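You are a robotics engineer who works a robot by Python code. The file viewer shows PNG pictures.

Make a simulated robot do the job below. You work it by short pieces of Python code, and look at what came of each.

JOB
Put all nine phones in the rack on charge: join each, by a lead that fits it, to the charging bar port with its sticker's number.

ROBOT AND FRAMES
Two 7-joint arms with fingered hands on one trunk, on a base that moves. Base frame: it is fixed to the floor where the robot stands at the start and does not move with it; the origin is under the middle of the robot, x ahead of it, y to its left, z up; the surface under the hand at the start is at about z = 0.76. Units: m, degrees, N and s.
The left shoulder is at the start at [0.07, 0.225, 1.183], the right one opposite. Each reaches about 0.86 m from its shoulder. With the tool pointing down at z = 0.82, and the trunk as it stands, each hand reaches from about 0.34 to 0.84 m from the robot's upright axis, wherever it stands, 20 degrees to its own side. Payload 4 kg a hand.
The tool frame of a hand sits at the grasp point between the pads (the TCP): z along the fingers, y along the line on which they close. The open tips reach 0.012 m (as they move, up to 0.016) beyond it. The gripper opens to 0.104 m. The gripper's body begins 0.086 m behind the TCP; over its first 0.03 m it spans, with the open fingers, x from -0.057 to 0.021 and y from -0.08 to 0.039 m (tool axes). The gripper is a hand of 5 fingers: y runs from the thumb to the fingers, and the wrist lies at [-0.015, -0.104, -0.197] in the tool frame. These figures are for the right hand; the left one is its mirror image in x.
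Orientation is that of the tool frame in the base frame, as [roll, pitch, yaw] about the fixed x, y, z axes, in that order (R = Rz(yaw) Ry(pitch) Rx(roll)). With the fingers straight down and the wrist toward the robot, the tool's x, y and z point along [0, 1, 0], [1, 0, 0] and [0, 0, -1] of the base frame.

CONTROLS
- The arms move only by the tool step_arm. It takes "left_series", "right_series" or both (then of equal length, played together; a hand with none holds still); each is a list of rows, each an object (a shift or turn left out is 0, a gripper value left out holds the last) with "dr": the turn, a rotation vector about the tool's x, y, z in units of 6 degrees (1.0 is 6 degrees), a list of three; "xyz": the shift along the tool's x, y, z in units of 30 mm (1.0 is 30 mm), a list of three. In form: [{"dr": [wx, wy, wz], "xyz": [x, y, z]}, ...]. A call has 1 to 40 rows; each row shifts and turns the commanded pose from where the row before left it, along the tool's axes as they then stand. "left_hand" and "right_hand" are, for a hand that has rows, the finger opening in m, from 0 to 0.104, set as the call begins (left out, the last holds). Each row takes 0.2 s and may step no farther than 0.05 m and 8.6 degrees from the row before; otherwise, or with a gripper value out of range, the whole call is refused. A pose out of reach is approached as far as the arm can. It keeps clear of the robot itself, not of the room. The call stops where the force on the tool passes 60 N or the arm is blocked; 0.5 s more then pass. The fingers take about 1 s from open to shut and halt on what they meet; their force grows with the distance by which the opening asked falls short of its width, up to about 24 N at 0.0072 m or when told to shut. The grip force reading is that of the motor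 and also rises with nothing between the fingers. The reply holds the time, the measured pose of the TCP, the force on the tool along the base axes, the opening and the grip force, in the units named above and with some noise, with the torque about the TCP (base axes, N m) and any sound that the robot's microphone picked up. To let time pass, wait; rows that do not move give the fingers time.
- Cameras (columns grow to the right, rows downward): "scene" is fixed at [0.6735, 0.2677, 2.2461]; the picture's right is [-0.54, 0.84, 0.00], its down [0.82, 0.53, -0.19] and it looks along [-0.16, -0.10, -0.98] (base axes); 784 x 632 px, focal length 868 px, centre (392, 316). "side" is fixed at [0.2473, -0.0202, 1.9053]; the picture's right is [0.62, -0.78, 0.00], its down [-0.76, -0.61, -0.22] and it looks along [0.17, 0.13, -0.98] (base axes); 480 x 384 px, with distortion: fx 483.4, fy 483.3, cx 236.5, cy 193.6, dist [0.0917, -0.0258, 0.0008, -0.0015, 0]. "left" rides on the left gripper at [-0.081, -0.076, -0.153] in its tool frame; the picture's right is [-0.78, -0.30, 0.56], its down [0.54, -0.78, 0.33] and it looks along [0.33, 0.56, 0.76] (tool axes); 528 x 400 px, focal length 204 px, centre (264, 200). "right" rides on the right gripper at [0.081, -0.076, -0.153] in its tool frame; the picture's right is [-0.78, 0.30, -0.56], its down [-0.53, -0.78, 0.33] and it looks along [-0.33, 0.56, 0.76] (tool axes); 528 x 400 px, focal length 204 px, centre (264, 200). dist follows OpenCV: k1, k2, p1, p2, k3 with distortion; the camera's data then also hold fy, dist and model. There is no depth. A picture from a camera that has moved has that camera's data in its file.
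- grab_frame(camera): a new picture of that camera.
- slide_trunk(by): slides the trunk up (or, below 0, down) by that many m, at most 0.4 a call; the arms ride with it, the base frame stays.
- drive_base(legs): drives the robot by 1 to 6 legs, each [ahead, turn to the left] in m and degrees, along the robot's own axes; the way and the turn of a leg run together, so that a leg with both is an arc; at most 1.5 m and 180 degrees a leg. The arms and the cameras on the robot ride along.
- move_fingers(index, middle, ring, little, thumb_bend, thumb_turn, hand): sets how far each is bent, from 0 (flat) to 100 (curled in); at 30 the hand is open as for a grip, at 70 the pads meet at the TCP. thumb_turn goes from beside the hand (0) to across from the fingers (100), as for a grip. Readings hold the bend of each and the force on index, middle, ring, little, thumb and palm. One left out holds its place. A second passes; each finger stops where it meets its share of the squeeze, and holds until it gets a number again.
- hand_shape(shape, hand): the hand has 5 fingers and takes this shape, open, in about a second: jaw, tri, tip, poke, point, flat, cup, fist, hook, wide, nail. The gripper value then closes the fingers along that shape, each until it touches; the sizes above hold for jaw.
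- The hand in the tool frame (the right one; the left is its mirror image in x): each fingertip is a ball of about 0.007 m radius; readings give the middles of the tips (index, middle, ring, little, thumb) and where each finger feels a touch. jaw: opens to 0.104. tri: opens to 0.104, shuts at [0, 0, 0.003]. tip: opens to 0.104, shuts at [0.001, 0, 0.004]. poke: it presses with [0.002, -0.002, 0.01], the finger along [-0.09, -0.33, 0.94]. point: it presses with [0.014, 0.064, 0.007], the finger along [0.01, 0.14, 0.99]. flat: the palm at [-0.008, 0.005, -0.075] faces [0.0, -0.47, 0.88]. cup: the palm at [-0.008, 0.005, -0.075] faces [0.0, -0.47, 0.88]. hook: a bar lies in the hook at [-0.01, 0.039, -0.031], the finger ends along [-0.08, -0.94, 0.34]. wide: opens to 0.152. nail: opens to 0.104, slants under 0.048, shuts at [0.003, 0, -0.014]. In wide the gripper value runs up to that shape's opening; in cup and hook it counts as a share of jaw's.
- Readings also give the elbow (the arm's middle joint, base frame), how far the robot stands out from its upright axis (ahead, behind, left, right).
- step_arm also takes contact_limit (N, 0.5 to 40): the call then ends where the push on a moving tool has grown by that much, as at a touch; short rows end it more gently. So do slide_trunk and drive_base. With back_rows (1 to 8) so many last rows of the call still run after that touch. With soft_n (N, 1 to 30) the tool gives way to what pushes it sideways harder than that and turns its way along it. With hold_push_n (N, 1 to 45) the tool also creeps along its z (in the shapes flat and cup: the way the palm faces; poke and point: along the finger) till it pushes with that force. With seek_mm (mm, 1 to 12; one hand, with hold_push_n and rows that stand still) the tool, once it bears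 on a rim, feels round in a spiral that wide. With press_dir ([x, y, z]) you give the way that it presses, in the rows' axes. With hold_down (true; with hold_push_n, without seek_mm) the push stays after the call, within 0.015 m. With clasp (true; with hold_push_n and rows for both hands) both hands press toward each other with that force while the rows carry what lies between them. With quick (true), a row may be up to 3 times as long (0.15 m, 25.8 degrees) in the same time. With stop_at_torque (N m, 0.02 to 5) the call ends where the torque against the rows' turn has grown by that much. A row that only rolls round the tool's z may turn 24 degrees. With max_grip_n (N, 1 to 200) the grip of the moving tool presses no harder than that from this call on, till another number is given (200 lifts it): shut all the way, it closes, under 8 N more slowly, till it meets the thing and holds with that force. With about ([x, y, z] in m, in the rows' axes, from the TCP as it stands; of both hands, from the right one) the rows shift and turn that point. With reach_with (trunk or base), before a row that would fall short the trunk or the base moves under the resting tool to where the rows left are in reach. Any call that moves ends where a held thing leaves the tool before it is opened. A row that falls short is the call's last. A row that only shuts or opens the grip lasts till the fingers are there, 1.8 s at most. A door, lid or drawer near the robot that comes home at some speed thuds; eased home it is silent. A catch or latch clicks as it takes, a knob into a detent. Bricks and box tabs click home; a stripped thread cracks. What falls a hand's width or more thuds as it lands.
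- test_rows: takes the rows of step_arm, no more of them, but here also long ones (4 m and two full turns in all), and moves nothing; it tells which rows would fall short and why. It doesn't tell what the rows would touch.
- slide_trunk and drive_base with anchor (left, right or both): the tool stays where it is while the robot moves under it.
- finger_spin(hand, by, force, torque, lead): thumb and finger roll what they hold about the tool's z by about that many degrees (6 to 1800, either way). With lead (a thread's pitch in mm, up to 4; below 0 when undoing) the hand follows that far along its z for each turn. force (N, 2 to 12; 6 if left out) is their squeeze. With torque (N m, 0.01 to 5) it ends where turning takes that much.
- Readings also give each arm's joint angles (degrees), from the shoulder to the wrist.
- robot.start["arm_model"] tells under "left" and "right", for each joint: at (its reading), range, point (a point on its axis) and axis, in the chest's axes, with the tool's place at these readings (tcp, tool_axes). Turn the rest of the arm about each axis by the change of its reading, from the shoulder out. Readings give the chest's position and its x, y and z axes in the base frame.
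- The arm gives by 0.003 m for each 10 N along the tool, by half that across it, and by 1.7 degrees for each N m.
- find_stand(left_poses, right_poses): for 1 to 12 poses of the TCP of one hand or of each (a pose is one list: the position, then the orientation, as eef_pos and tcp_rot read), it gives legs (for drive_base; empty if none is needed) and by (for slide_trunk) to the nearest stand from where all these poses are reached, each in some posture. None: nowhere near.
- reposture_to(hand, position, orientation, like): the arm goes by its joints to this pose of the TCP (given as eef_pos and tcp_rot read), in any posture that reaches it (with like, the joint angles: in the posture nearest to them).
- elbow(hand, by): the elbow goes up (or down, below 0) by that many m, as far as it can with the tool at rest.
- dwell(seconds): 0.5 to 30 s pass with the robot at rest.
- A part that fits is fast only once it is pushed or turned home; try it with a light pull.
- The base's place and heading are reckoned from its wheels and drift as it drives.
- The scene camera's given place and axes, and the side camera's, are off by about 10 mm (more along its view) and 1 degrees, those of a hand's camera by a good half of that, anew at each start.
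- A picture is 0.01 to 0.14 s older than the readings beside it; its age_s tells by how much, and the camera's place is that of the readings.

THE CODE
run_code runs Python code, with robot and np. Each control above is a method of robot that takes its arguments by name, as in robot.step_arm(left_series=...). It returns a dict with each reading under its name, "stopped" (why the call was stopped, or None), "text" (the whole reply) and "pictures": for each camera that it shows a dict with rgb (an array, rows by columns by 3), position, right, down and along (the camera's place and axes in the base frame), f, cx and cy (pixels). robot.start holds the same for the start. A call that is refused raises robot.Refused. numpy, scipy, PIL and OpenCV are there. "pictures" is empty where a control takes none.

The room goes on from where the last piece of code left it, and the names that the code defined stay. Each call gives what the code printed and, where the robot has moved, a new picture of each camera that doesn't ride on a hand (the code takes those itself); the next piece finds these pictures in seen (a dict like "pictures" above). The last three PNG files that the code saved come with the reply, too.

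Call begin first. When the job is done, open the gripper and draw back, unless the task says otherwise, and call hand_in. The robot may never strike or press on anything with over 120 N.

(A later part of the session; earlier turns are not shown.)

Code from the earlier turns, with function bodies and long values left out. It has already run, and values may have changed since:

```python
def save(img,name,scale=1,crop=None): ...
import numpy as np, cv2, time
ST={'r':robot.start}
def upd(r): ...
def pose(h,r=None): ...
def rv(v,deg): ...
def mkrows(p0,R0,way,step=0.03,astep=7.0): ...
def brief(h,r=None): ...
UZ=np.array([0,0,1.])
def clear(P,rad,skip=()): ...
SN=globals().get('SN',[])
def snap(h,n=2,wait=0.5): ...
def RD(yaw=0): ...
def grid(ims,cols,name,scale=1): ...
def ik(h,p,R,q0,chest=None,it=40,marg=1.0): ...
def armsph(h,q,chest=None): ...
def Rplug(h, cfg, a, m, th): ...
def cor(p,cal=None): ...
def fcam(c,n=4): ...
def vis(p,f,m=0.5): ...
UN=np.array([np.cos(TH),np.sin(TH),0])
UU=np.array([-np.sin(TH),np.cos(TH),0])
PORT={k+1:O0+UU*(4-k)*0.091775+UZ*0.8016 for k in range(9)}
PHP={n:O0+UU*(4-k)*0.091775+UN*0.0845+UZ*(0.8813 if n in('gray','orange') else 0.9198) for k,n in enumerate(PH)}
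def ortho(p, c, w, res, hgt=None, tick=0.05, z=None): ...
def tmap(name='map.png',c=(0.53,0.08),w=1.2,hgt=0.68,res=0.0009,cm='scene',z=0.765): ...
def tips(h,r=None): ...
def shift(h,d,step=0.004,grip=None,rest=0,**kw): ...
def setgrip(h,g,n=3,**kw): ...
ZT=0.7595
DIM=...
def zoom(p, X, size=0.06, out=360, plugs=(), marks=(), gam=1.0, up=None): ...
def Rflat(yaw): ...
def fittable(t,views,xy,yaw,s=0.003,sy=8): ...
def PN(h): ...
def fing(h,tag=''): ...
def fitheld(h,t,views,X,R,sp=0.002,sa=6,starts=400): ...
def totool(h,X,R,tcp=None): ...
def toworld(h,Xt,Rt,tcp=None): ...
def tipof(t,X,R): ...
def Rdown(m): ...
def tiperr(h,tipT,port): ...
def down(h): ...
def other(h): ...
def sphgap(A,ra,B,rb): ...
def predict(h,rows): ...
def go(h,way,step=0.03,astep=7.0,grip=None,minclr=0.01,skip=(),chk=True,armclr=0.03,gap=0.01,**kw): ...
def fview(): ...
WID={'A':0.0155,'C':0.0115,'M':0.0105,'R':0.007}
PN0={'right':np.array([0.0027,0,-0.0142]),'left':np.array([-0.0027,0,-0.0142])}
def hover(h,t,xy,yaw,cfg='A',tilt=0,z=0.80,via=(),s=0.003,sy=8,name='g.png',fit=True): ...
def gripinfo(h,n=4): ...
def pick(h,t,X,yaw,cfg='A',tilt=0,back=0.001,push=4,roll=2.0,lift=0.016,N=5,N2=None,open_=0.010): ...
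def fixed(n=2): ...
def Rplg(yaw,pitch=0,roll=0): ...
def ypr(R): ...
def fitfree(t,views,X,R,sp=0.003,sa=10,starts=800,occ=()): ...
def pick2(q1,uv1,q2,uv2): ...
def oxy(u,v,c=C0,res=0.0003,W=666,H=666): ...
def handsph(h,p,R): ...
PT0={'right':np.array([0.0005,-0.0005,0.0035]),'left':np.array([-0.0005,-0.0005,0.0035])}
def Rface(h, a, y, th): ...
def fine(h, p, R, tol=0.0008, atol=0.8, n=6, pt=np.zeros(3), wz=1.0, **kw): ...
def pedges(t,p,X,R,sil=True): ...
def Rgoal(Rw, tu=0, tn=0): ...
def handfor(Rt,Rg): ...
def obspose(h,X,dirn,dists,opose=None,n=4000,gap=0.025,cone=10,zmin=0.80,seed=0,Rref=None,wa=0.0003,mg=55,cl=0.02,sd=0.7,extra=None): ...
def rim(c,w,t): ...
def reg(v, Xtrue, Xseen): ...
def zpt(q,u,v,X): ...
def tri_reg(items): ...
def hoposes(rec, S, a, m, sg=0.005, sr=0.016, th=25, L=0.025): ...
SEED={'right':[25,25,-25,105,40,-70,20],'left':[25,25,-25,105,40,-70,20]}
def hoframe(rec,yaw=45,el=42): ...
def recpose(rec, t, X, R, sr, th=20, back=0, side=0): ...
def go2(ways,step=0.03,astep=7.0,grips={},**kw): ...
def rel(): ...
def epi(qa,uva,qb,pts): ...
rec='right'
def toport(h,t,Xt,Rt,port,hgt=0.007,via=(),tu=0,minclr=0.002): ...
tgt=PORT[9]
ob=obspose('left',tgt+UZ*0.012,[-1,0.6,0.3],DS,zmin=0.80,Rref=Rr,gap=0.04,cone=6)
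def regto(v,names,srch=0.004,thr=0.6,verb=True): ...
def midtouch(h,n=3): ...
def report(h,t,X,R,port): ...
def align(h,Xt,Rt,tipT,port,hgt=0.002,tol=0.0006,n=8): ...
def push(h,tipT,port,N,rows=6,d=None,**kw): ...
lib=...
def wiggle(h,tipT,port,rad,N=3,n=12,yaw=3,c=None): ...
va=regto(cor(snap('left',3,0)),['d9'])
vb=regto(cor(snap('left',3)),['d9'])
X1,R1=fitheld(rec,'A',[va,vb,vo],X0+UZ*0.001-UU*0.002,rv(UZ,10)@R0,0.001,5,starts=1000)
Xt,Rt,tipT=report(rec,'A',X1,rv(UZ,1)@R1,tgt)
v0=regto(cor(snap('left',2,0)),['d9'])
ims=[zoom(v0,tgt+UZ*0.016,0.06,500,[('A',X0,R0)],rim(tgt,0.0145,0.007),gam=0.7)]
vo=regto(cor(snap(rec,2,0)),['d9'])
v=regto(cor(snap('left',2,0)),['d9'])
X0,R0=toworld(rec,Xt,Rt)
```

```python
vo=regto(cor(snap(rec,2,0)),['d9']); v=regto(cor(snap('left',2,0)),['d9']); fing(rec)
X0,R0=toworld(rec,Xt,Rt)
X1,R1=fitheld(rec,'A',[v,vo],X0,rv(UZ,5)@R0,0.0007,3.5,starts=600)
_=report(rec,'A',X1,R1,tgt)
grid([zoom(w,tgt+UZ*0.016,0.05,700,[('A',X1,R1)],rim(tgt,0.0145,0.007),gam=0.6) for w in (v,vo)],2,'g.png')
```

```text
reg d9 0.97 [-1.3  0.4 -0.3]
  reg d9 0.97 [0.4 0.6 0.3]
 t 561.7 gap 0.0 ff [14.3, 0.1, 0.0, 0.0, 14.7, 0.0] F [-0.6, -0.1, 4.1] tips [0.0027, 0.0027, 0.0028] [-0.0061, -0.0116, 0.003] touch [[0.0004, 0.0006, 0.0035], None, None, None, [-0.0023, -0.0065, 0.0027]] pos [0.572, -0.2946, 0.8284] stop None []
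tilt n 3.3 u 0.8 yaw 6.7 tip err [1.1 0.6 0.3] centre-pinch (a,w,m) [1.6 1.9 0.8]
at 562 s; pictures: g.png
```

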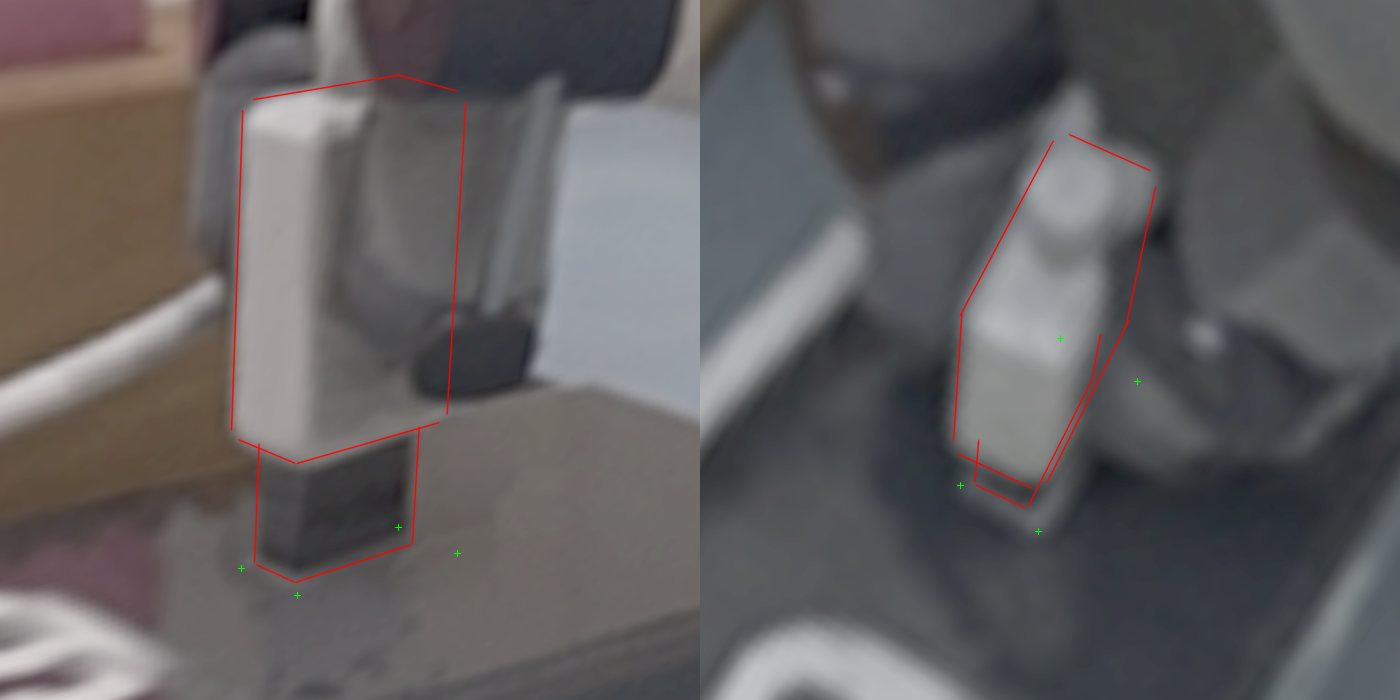

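```python
lib=r'''
def tiltin(h,t,Xt,Rt,port,side=-1,al=9,N=2.5,sw=0.0016,verb=True,pre=True):
    # lean the top toward side*UU so that the edge on that side drops in first
    W=DIM[t][1][1]; tipT=tipof(t,Xt,Rt); R0=handfor(Rt,Rdown(UN*np.sign(Rt[1,2]))); Q=rv(UN,-side*al)
    if (Q@UZ)@UU*side<0: Q=Q.T
    R1=Q@R0; edgeT=tipT+R0.T@(UU*side*W/2); E=port+UU*side*W*0.25
    if pre:
        p,R=pose(h); T0=p+R@tipT
        if T0[2]<port[2]+0.002: shift(h,UZ*(port[2]+0.003-T0[2]),0.002)
        go(h,(E+UZ*0.003-R1@edgeT,R1),step=0.003,astep=3,minclr=None,armclr=None,chk=False)
        fine(h,E+UZ*0.002,R1,0.0007,1.2,pt=edgeT,wz=0.25,n=6); print('edge',tiperr(h,edgeT,port))
        push(h,edgeT,port,N,8)
    def run(way,st,ast,N,tag):
        rows=mkrows(*pose(h),way,st,ast)[:38]+[{}]*2
        r=upd(robot.step_arm(**{h+'_series':rows},hold_push_n=N,press_dir=down(h))); Fm=r.get(h+'_mean force',r[h+'_ft_force'])
        print(tag,'edge',tiperr(h,edgeT,port),'tip',tiperr(h,tipT,port),'F',np.round([np.dot(Fm,UN),np.dot(Fm,UU),Fm[2]],1),r.get('heard'),r['stopped'] or ''); return r
    p,R=pose(h); e=tiperr(h,edgeT,port)/1000; c=p-UN*e[0]; du=UU*(side*(W/2+0.0008)-e[1])
    run([(c+UN*sw+du*0.2,R),(c-UN*sw+du*0.6,R),(c+UN*sw*0.4+du*0.9,R),(c+du,R)],0.0006,3,N,'sweep')
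    return edgeT,R0,run
def upright(h,edgeT,R0,run,N=3.5):
    p,R=pose(h); E=p+R@edgeT; run([(E-R0@edgeT,R0)],0.0006,1.0,N,'upright')
'''
open('lib26.py','w').write(lib); exec(lib)
Xt,Rt,tipT=report(rec,'A',X1,R1,tgt)
edgeT,RU,run=tiltin(rec,'A',Xt,Rt,tgt)
def look2(t,names,ims=None,hh=None):
    hh=hh or rec; X0,R0=toworld(hh,Xt,Rt)
    return [zoom(regto(cor(snap(c,2,0)),names,verb=False),tgt+UZ*0.014,0.05,400,[(t,X0,R0)],rim(tgt,DIM[t][1][1]+0.0025,DIM[t][1][2]+0.0025),gam=0.6) for c in (other(hh),hh)]
ims=look2('A',['d9'])
upright(rec,edgeT,RU,run); ims+=look2('A',['d9']); grid(ims,4,'g.png'); fing(rec)
```

```text
tilt n 3.3 u 0.8 yaw 6.7 tip err [1.1 0.6 0.3] centre-pinch (a,w,m) [1.6 1.9 0.8]
edge [-0.6 -3.1  2.1]
push 2.5 err [-0.  -2.4 -0.1] F(n,u,z) [-0.3 -0.1  0.9] ff [13.7, 0.0, 0.0, 0.0, 14.4, 0.0] heard None 
sweep edge [-0.  -6.1 -2.3] tip [-0.  -0.2 -1.4] F [-0.4  1.   2.3] None 
upright edge [ 0.1 -7.  -1.9] tip [ 0.1 -1.  -1.9] F [-1.1  0.3  4.1] None 
 t 572.1 gap 0.0 ff [14.5, 0.0, 0.1, 0.0, 14.7, 0.1] F [-0.4, 0.0, 3.8] tips [0.0026, 0.003, 0.0038] [-0.0061, -0.0116, 0.003] touch [[0.0, -0.0001, 0.0044], None, None, None, [-0.0026, -0.0075, 0.0027]] pos [0.5722, -0.2964, 0.8261] stop None []
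at 572 s; pictures: scene, side, g.png
```

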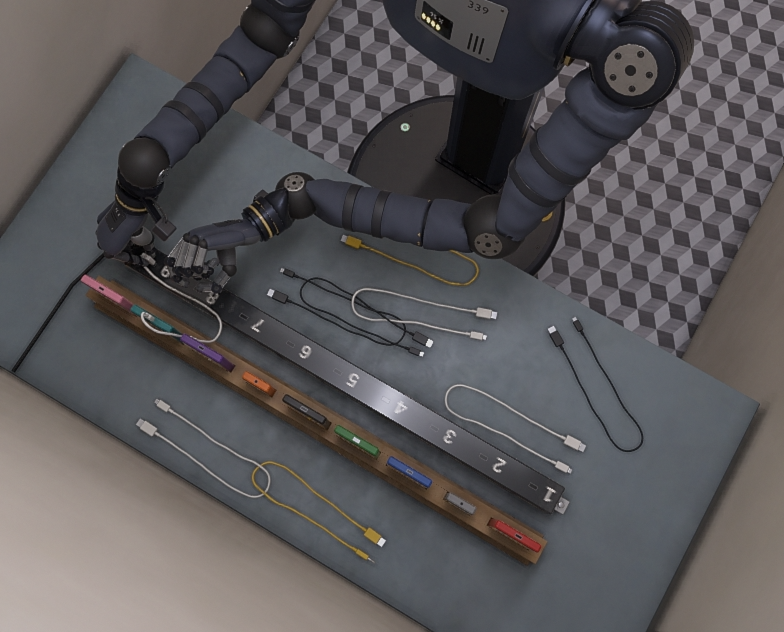

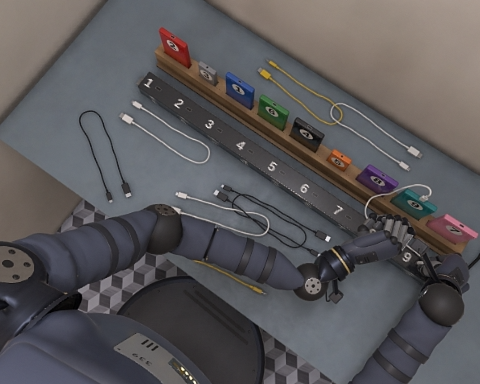

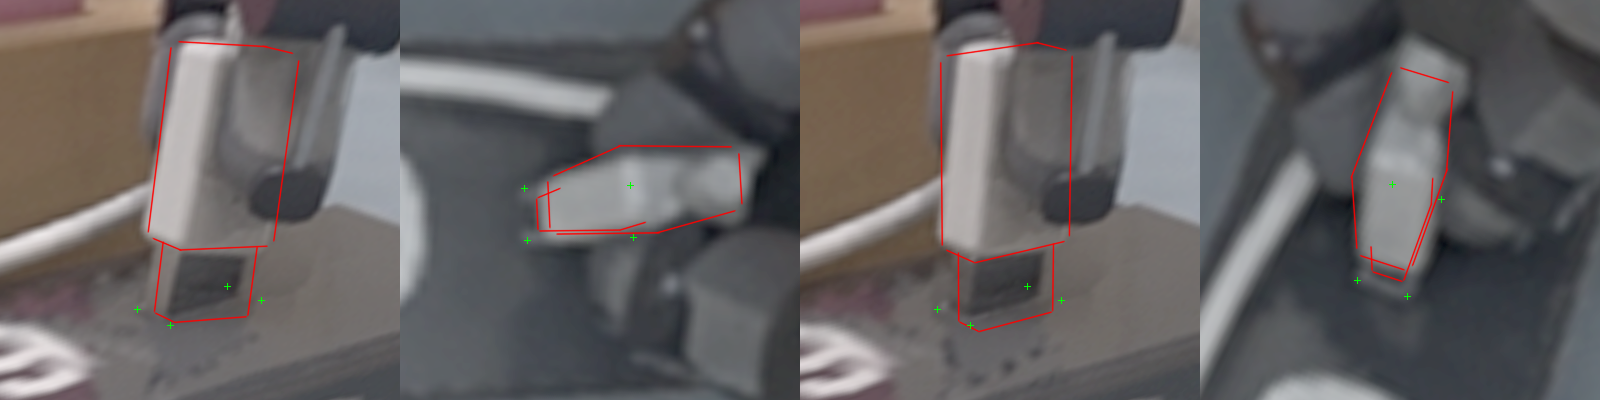

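```python
p,R=pose(rec); E=p+R@edgeT; Q=rv(UN,-5); print((Q@UZ)@UU)
run([(E-Q@R@edgeT,Q@R)],0.0006,0.8,5,'more')
r=push(rec,tipT,tgt,6,6); ims=look2('A',['d9']); grid(ims,2,'g.png',1.4); fing(rec)
```

```text
0.08715574274765818
more edge [-0.4 -7.  -1.9] tip [-0.4 -1.  -2.4] F [-0.3  0.2  4.6] None 
push 6 err [-0.3 -1.1 -2.5] F(n,u,z) [-0.2 -0.1  5.5] ff [14.6, 0.0, 0.0, 0.0, 14.8, 0.0] heard None 
 t 575.5 gap 0.0 ff [14.6, 0.0, 0.0, 0.0, 14.8, 0.0] F [-0.1, -0.1, 5.6] tips [0.0026, 0.003, 0.0038] [-0.0061, -0.0116, 0.003] touch [[-0.0001, 0.0, 0.005], None, None, None, [-0.0022, -0.0069, 0.0032]] pos [0.5717, -0.294, 0.8257] stop None []
at 576 s; pictures: scene, side, g.png
```

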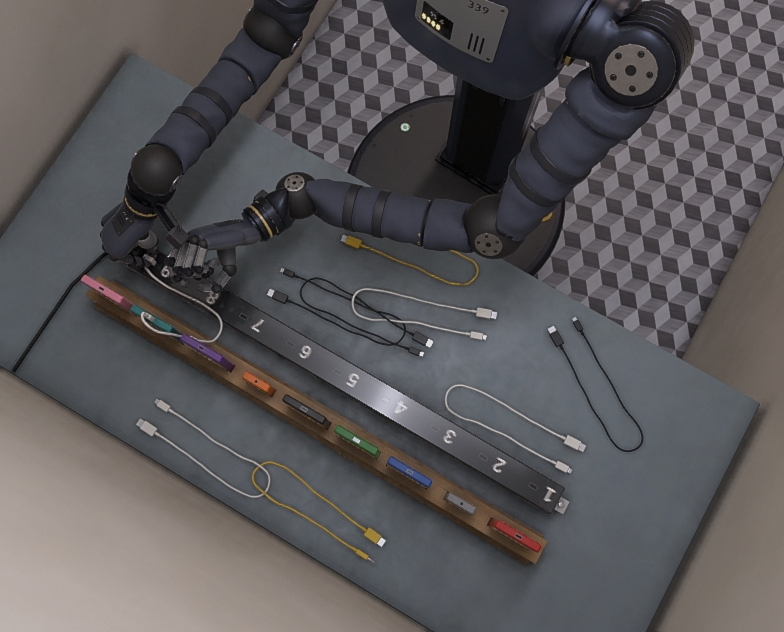

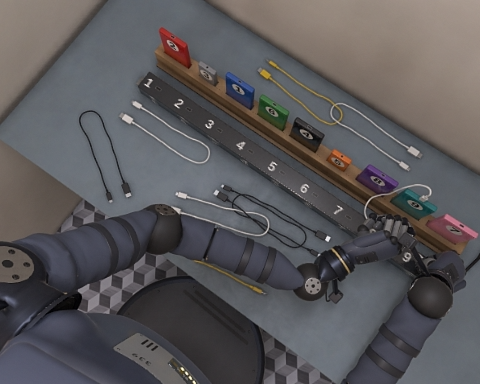

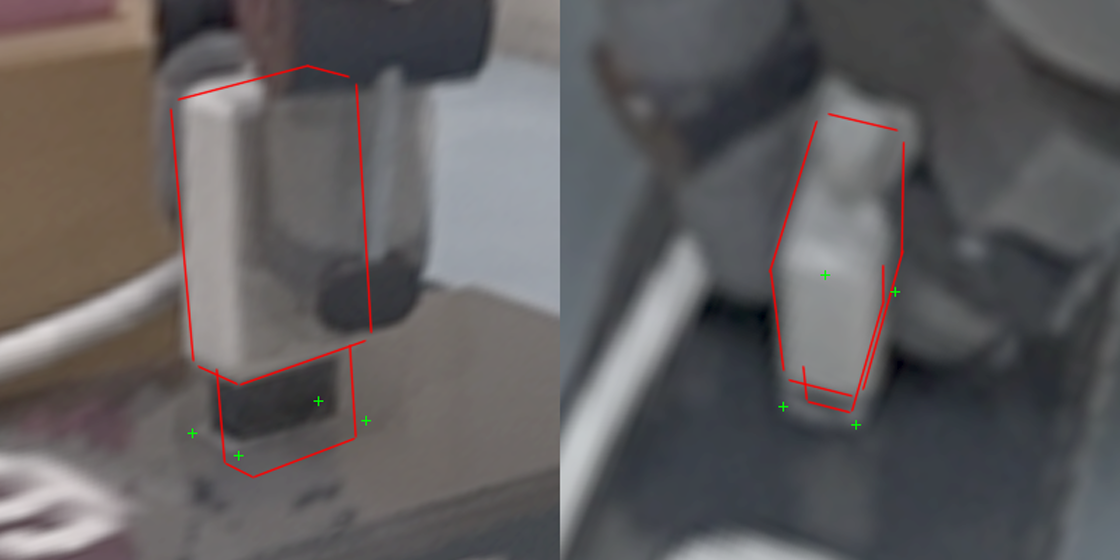

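```python
for N in (10,14):
    r=push(rec,tipT,tgt,N,6,max_grip_n=18)
    if r.get('heard') or r['stopped']: break
ims=look2('A',['d9']); grid(ims,2,'g.png',1.4); fing(rec)
```

```text
push 10 err [-0.2 -1.4 -5.4] F(n,u,z) [-0.6  0.5  8.5] ff [19.5, 0.0, 0.0, 0.1, 20.3, 0.0] heard None 
push 14 err [ 1.7 -1.8 -5.9] F(n,u,z) [-0.7  0.5 12. ] ff [20.2, 0.0, 0.0, 0.0, 20.3, 0.1] heard None 
 t 578.3 gap 0.0 ff [20.2, 0.0, 0.0, 0.0, 20.3, 0.1] F [-1.0, -0.1, 13.3] tips [0.0023, 0.0029, 0.0042] [-0.0064, -0.0109, 0.0028] touch [[0.0004, -0.0009, 0.0039], None, None, None, [-0.0041, -0.0069, 0.0029]] pos [0.5734, -0.2947, 0.8223] stop None []
at 578 s; pictures: scene, side, g.png
```

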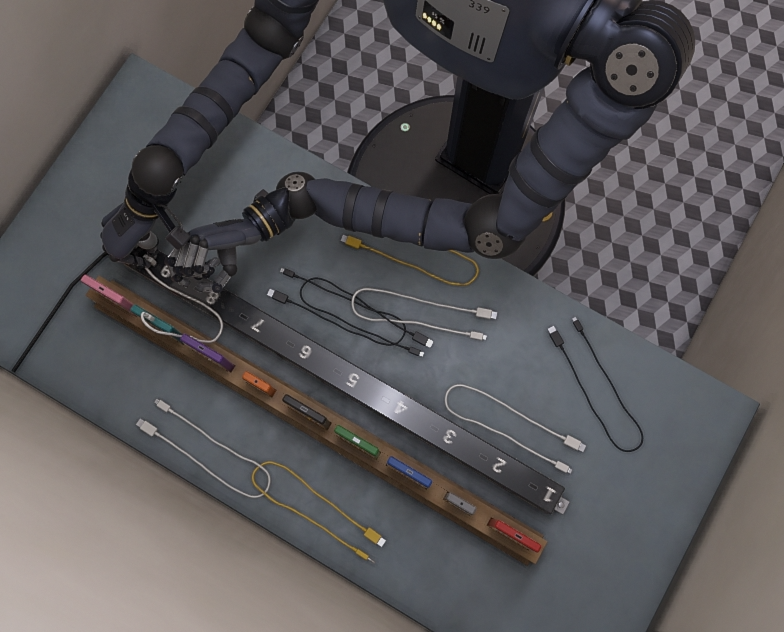

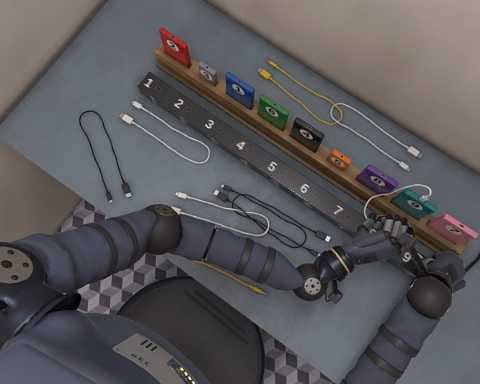

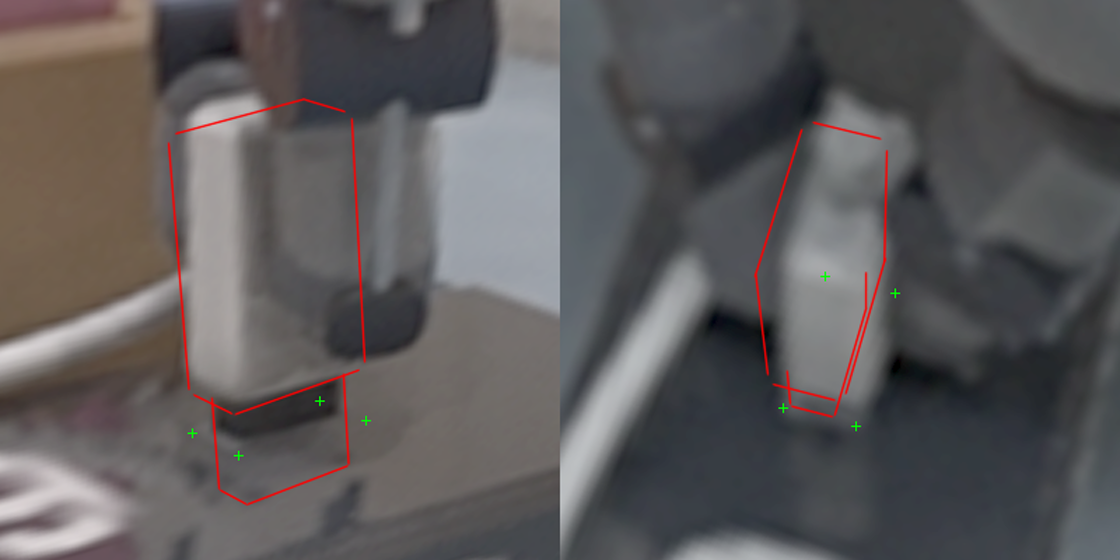

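```python
for N in (18,22):
    r=push(rec,tipT,tgt,N,6,max_grip_n=26)
    if r.get('heard') or r['stopped']: break
r=push(rec,tipT,tgt,2,3)
ims=look2('A',['d9']); grid(ims,2,'g.png',1.4); fing(rec)
```

```text
push 18 err [ 0.3 -0.8 -9.1] F(n,u,z) [-0.   0.3 15.3] ff [26.2, 0.0, 0.0, 0.1, 26.0, 0.0] heard snap 
push 2 err [-0.2 -0.6 -8.8] F(n,u,z) [0.8 0.7 7. ] ff [25.9, 0.0, 0.0, 0.0, 24.4, 0.1] heard None 
 t 580.7 gap 0.0 ff [25.9, 0.0, 0.0, 0.0, 24.4, 0.1] F [1.9, 1.0, 4.7] tips [0.0019, 0.002, 0.0046] [-0.0084, -0.0102, 0.0033] touch [[-0.0004, -0.0006, 0.0044], None, None, None, [-0.0049, -0.007, 0.0032]] pos [0.5717, -0.2936, 0.8194] stop None []
at 581 s; pictures: scene, side, g.png
```

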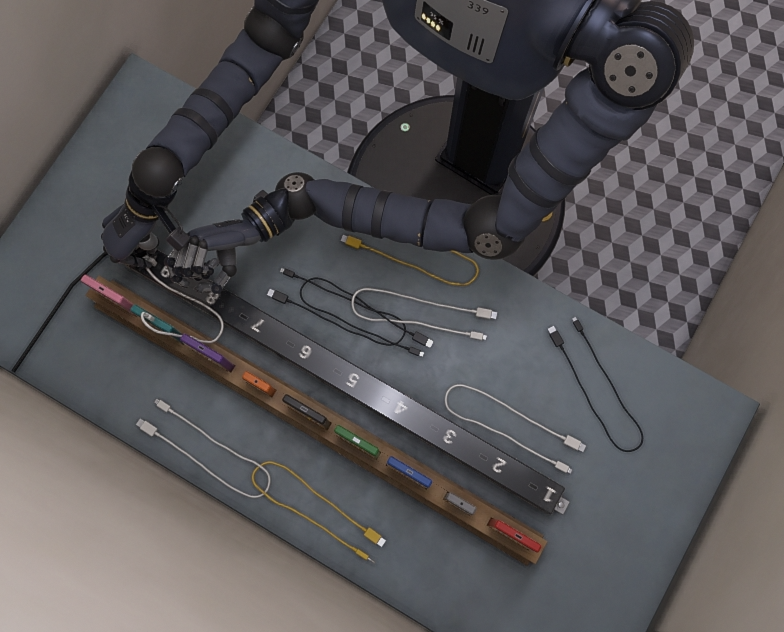

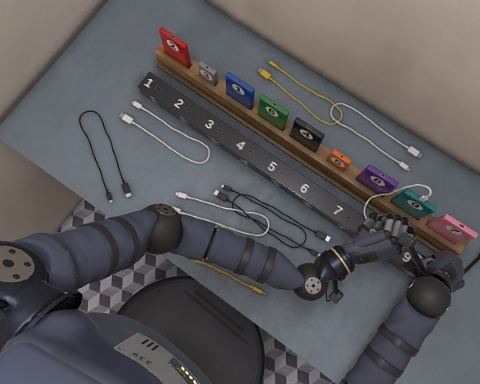

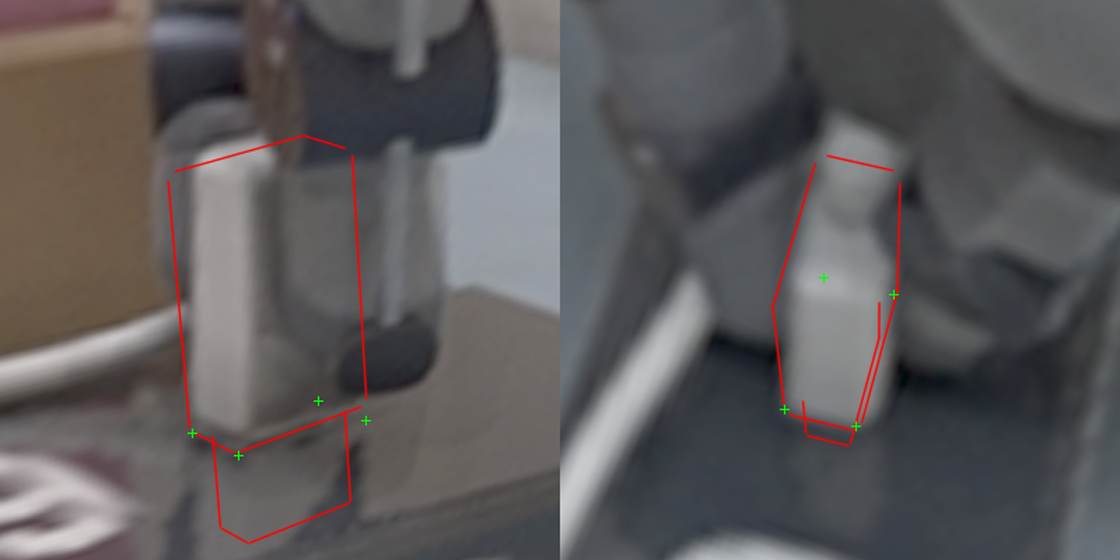

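```python
lib=r'''
def release(h,up=0.06,g=0.02,side=0.0):
    r=setgrip(h,g,4); p,R=pose(h)
    r=go(h,[(p+UZ*0.015,R),(p+UZ*up+UU*side,R)],minclr=None,step=0.005,gap=None,armclr=None,contact_limit=4); print('released',r['stopped'],r[h+'_ft_force'],r[h+'_finger forces'],r.get('heard'))
HOME={'right':(np.array([0.47,-0.27,1.02]),RD(10)),'left':(np.array([0.47,0.33,1.02]),RD(-10))}
def tuck(h,z=1.02):
    e=ST['r'][h+'_elbow']
    if e[2]>z+0.02: upd(robot.elbow(hand=h,by=float(z-e[2])))
'''
open('lib27.py','w').write(lib); exec(lib)
release(rec); ims=look2('A',['d9'])
p,R=pose('left'); go('left',[(p+[-0.06,0.15,0.08],R),([0.5,0.15,1.03],Rplug('left','A',-UZ,-UN,40)),HOME['left']])
p,R=pose('right'); go('right',[(p+[-0.05,0,0.06],R),HOME['right']]); brief('right'); brief('left')
tmap()
# stacking of the middle leads
def bestview(X,w=0.08):
    f=dict(X=X,a=-UU,b=-UN,w=w,hh=w); v=[vis(cor(s),f,0.5) for s in SN[:38]]; return cor(SN[int(np.argmax(v))])
grid([ortho(bestview(np.array(c)),np.array(c),0.12,0.00025) for c in ([0.44,0.1,0.763],[0.44,0.03,0.763],[0.45,-0.04,0.763])],3,'g.png')
```

```text
released None [-0.5, 0.0, 0.6] [0.0, 0.0, 0.0, 0.0, 0.0, 0.0] None
right pos [ 0.4725 -0.2692  1.022 ] rot [-179.8, 0.1, 100.2] F [-0.6, -0.5, -0.3] gap 0.02 ff [0.0, 0.0, 0.0, 0.0, 0.0, 0.1] q [16.5, 26.9, 1.9, 128.3, 33.0, -103.8, 8.6] stop None
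left pos [0.468  0.3311 1.0185] rot [-179.8, 0.0, 79.9] F [0.4, 0.4, -0.1] gap 0.0105 ff [0.0, 0.0, 0.0, 0.0, 0.0, 0.0] q [70.8, 83.8, -80.2, 124.6, 60.2, -53.1, 39.8] stop None
at 594 s; pictures: scene, side, map.png, g.png
```

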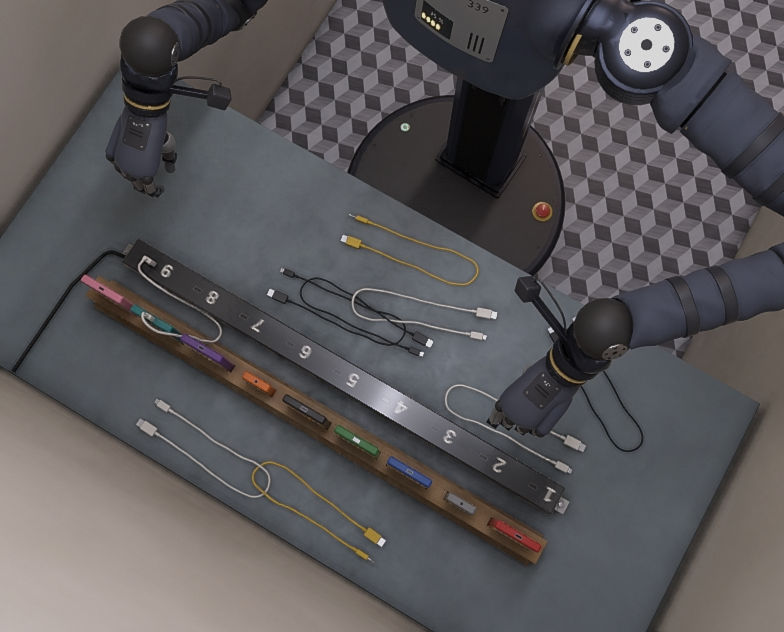

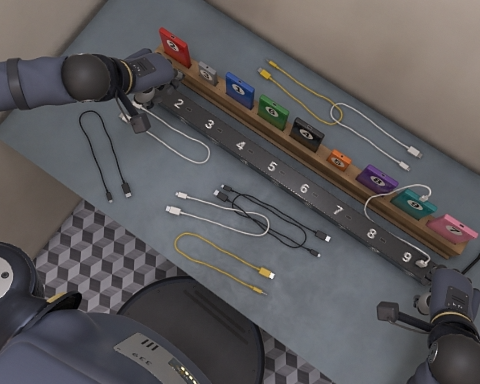

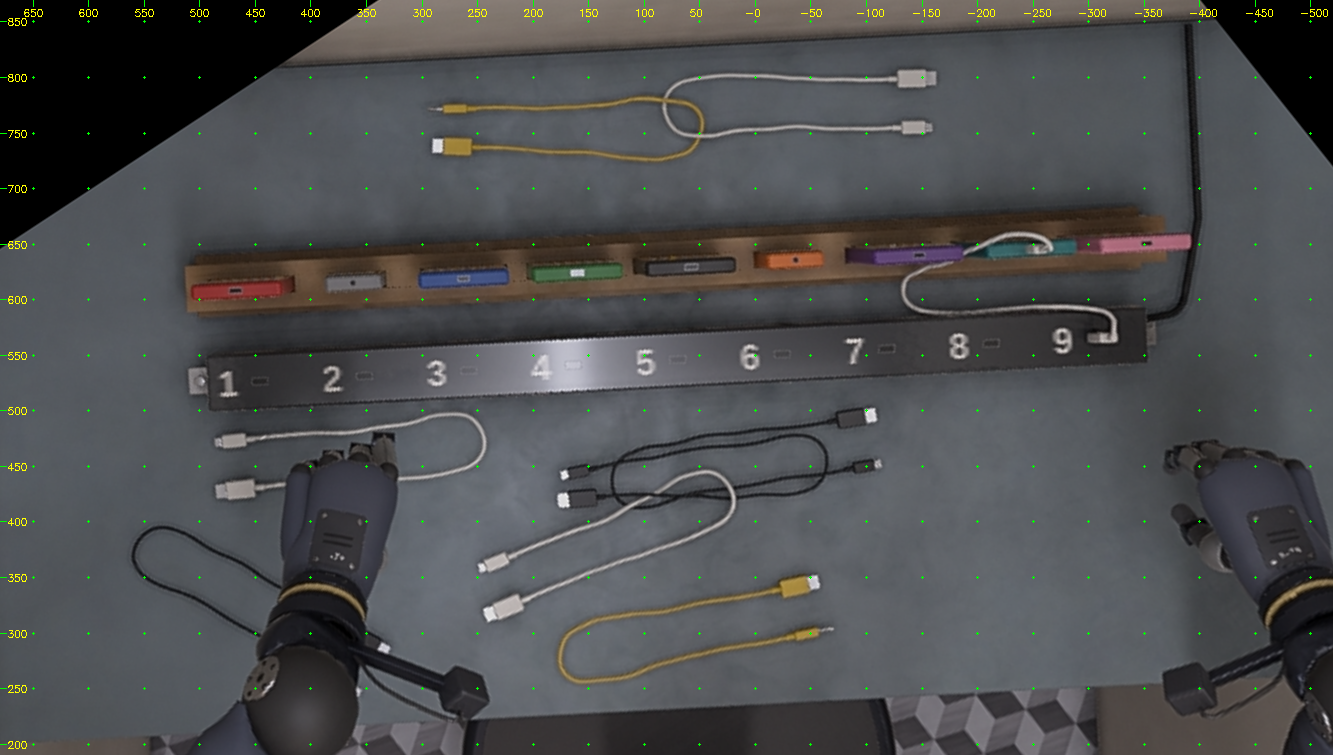

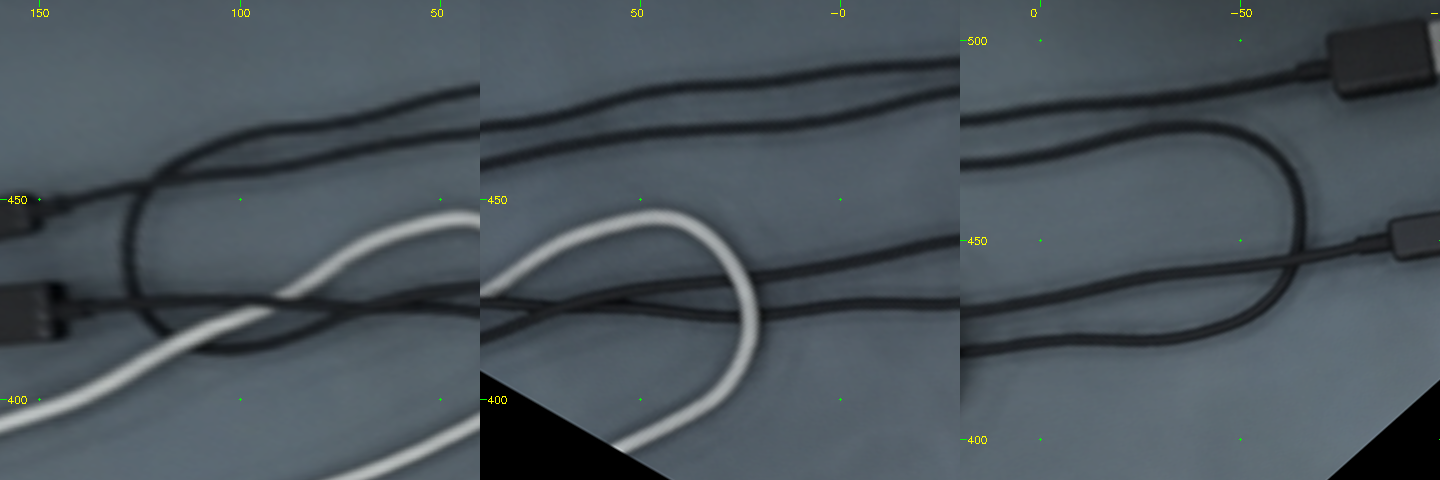

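```python
lib=r'''
def shape(h,s,g=None):
    if ST['r'][h+'_shape']!=s: upd(robot.hand_shape(shape=s,hand=h))
    if g is not None: setgrip(h,g,2)
def nudge(h,pts,R=None,z=ZT,via=(),lift=0.05):
    # one fingertip slides over the table along pts
    R=RD(0) if R is None else R; shape(h,'poke'); B=np.array(ST['r'][h+'_fingertips'][0]); P=[np.array([a,b,z+0.0105]) for a,b in pts]
    go(h,list(via)+[(P[0]+UZ*0.06-R@B,R),(P[0]+UZ*0.014-R@B,R)],minclr=None,step=0.025); fine(h,P[0]+UZ*0.012,R,0.001,pt=B,wz=0.3,n=4)
    r=go(h,(P[0]-R@B,R),minclr=None,step=0.003,armclr=None,contact_limit=3); print('down',tips(h)[0],r['stopped'] is not None)
    r=go(h,[(p-R@B,R) for p in P[1:]],minclr=None,step=0.004,armclr=None,contact_limit=6); print('slid',tips(h)[0])
    shift(h,UZ*lift,0.015)
def peek(h,c,w=0.2,res=0.0004,name='g.png',also=()):
    v=cor(snap(h,2)); c=np.array([c[0],c[1],ZT+0.004]); grid([ortho(v,c,w,res)]+[ortho(cor(fcam(k,2)),c,w,res) for k in also],1+len(also),name); return v
'''
open('lib28.py','w').write(lib); exec(lib)
DIM['M']=((0.019,0.0105,0.006),(0.006,0.007,0.002))
v=bestview(np.array([0.43,0.16,0.763]),0.05); print(fittable('A',[v],(0.421,0.153),93),fittable('M',[v],(0.445,0.158),100))
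tuck('left')
nudge('left',[(0.435,0.176),(0.452,0.174),(0.468,0.168)],via=[([0.45,0.22,0.9],RD(0))])
go('left',([0.45,0.22,0.86],RD(0))); peek('left',(0.43,0.14))
```

```text
(array([0.4218, 0.1531, 0.7633]), np.float64(94.77726327194043)) (array([0.4458, 0.1573, 0.7625]), np.float64(101.69431166057502))
down [0.4306 0.1766 0.7721] False
slid [0.465  0.168  0.7727]
at 611 s; pictures: scene, side, g.png
```

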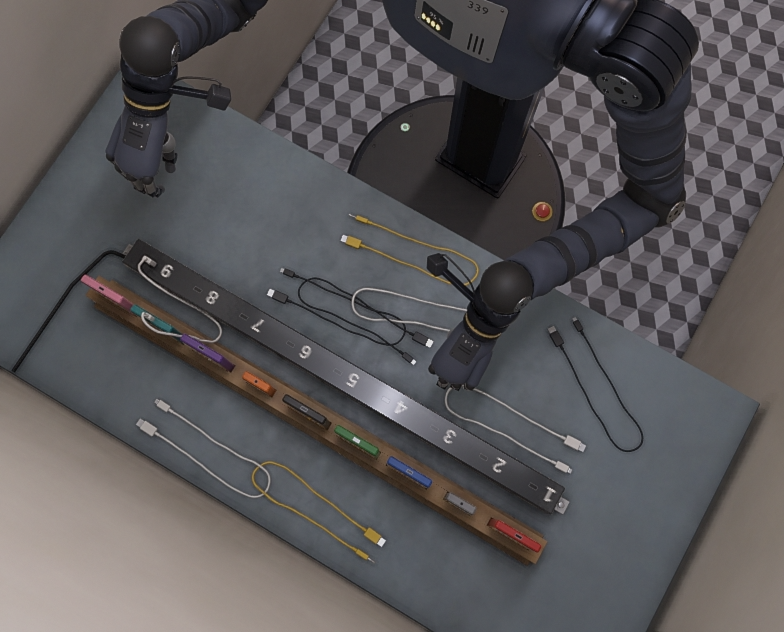

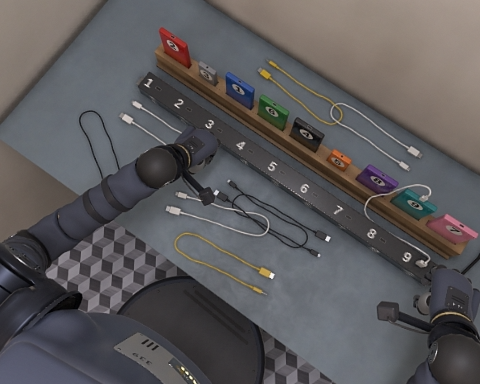

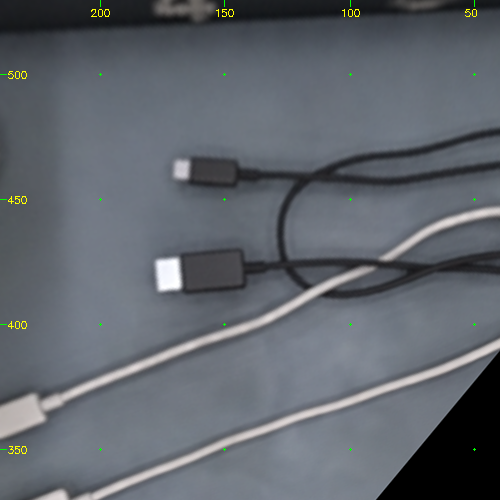

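```python
lib=r'''
def hover(h,t,xy,yaw,cfg='B',tilt=0,z=0.795,via=(),s=0.002,sy=6,name='g.png',shp='nail',op=0.008,zz=None,show=True):
    a=Rflat(yaw)[:,0]; R=Rplug(h,cfg,a,UZ,90-tilt); G=np.array([xy[0],xy[1],z]); shape(h,shp); P=PN0[h] if shp=='nail' else PT0[h]
    if cfg=='B': G=G+a*0.012
    go(h,list(via)+[(G+UZ*0.05-R@P,R),(G-R@P,R)],minclr=0.003,skip=('table',),grip=WID[t]+op)
    v=cor(snap(h,3)); X,y=fittable(t,[v],xy,yaw,s,sy)
    if show: grid([zoom(v,X,0.07,400,[(t,X,Rflat(y))],up=[1,0,0],gam=0.7),ortho(v,X,0.16,0.0004)],2,name)
    print('plug',X,round(y,1),'q',ST['r'][h+'_joint angles'],'elbow',ST['r'][h+'_elbow'])
    return X,y
def pick(h,t,X,yaw,cfg='B',front=None,tilt=0,push=4,roll=2.0,lift=0.024,N=10,op=0.008,off=0.0):
    # front: distance of the pinch from the body's front
    L=DIM[t][0][0]; front=L/2 if front is None else front; nail=ST['r'][h+'_shape']=='nail'; P=PN0[h] if nail else PT0[h]
    a=Rflat(yaw)[:,0]; R=Rplug(h,cfg,a,UZ,90-tilt); R=min([rv(a,s*roll)@R for s in (1,-1)],key=lambda Q:-Q[2,1])
    G=X+a*(L/2-front)+R[:,1]*off; G[2]=ZT+0.0087+0.008
    go(h,(G+UZ*0.003-R@P,R),minclr=None,grip=WID[t]+op,step=0.008,armclr=None)
    fine(h,G,R,0.0009,1.2,pt=P,wz=0.3,n=6)
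    shift(h,[0,0,ZT+0.0087+0.003-(pose(h)[0]+pose(h)[1]@P)[2]],0.002,contact_limit=4)
    for i in range(3):
        r=upd(robot.step_arm(**{h+'_series':[{}]*5},hold_push_n=push,press_dir=down(h)))
        if r[h+'_ft_force'][2]>push*0.5: break
    e=pose(h)[0]+pose(h)[1]@P-G; print('down: along %.1f across %.1f'%(e@a*1000,e@np.cross(UZ,a)*1000),'tip heights',((tips(h)[[0,4],2]-ZT)*1000).round(1),r[h+'_finger forces'])
    r=setgrip(h,0.0,5,max_grip_n=N,hold_push_n=push,press_dir=down(h)); print('shut: heights',((tips(h)[[0,4],2]-ZT)*1000).round(1),r[h+'_finger_gap'],r[h+'_finger forces'],r['stopped'])
    Xt,Rt=totool(h,X,Rflat(yaw)); Xt[1]=PN(h)[1]
    if lift:
        r=shift(h,[0,0,lift],0.008); print('lift',r['stopped'],r[h+'_finger_gap'],r[h+'_finger forces'])
    if r['stopped'] or min(r[h+'_finger forces'][0],r[h+'_finger forces'][4])<1.5: raise RuntimeError('not held')
    return Xt,Rt
def carry(h,Xt,Rt,way,**kw):
    W=[]
    for X,R in way:
        R=Rflat(R) if np.isscalar(R) else R; Q=R@Rt.T; W.append((np.array(X,float)-Q@Xt,Q))
    kw.setdefault('step',0.02); kw.setdefault('minclr',0.003); kw.setdefault('skip',('table',)); return go(h,W,**kw)
def putdown(h,t,up=0.06):
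    P=PN(h); z=(pose(h)[0]+pose(h)[1]@P)[2]
    r=shift(h,[0,0,ZT+0.0075-z],0.003,contact_limit=3)
    setgrip(h,WID[t]+0.012,4); shift(h,UZ*up,0.015)
'''
open('lib29.py','w').write(lib); exec(lib)
X,yaw=hover('left','A',(0.4218,0.153),94.5)
Xg,Rgt=pick('left','A',X,yaw,front=0.011,op=0.007)
carry('left',Xg,Rgt,[((0.372,0.140,0.79),116),((0.378,0.141,0.78),114)],step=0.01)
putdown('left','A'); go('left',([0.42,0.22,0.88],RD(0))); peek('left',(0.40,0.12),0.3,0.0005)
```

```text
plug [0.4225 0.1546 0.7633] 95.6 q [-9.6, 14.4, -20.2, 113.4, -8.3, -66.6, 31.0] elbow [0.0351, 0.3007, 0.9469]
down: along 0.1 across -1.0 tip heights [ 9.8 10.6] [2.8, 0.0, 0.1, 0.0, 0.0, 0.0]
shut: heights [10.5 11.2] 0.0111 [12.1, 0.0, 0.0, 0.0, 10.6, 0.0] None
lift None 0.0107 [9.3, 0.0, 0.0, 0.1, 9.3, 0.0]
at 630 s; pictures: scene, side, g.png
```

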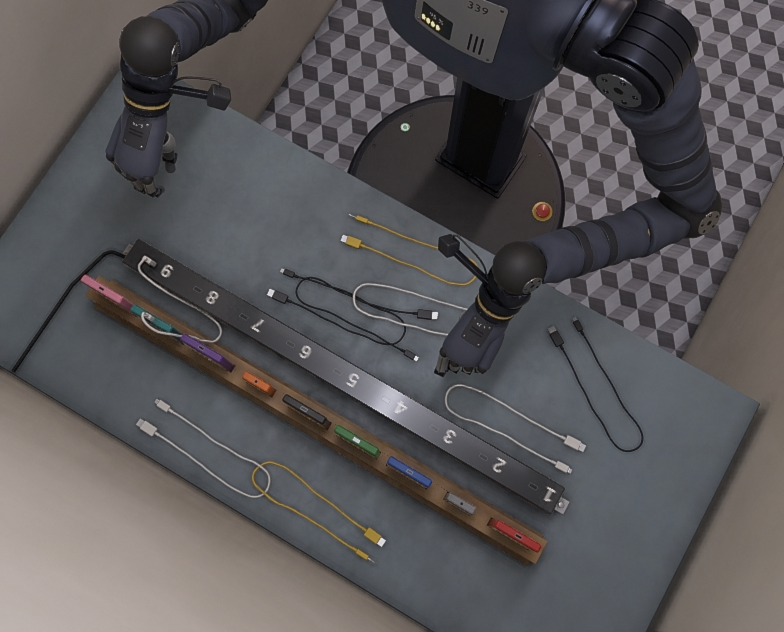

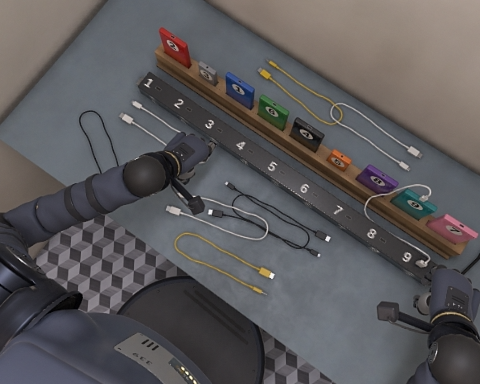

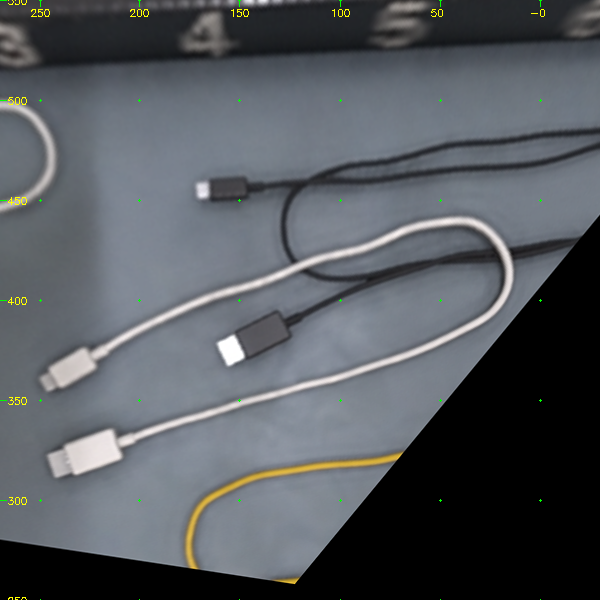

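```python
for n,P in [('p4',PORT[4]),('green',PHP['green']),('black',PHP['black']),('p3',PORT[3])]:
    for th in (20,32):
        R=Rface('right',-UZ,UN,th); q,e=ik('right',P+UZ*0.016,R,SEED['right'],it=80); print(n,th,q.round(),round(e,4))
for n,P in [('p1',PORT[1]),('red',PHP['red']),('p4',PORT[4]),('p7',PORT[7])]:
    R=Rface('left',-UZ,UN,20); q,e=ik('left',P+UZ*0.016,R,SEED['left'],it=80); print('L',n,q.round(),round(e,4),clear(*armsph('left',q)))
X,yaw=hover('left','A',(0.324,0.223),109)
```

```text
p4 20 [ 26. -14. -42.  68.  -5. -57.  51.] 0.0001
p4 32 [ 22. -11. -37.  71.   4. -47.  47.] 0.0
green 20 [ 45. -16. -39.  60.   6. -65.  48.] 0.0
green 32 [ 41. -13. -35.  65.  13. -57.  46.] 0.0
black 20 [ 41.  -4. -36.  74.  13. -69.  42.] 0.0
black 32 [ 37.  -3. -31.  76.  22. -62.  40.] 0.0
p3 20 [ 40. -22. -61.  46.  -1. -51.  72.] 0.0001
p3 32 [ 29. -22. -43.  52.  -4. -41.  59.] 0.0
L p1 [  8.  47.  -5.  76.  72. -49.  -8.] 0.0001 (0.1528, 'phones', 6)
L red [ 30.  45.  -7.  70.  65. -66.  -3.] 0.0002 (0.1614, 'wallL', 6)
L p4 [ 11.  23. -21.  97.  25. -57.  32.] 0.0 (0.148, 'phones', 6)
L p7 [ 23.  -9. -38.  75.  -6. -59.  52.] 0.0 (0.148, 'phones', 6)
plug [0.3244 0.2232 0.7633] 109.8 q [-29.4, 25.2, -17.6, 127.0, -17.0, -66.4, 53.4] elbow [-0.0611, 0.3582, 0.9921]
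at 632 s; pictures: scene, side, g.png
```

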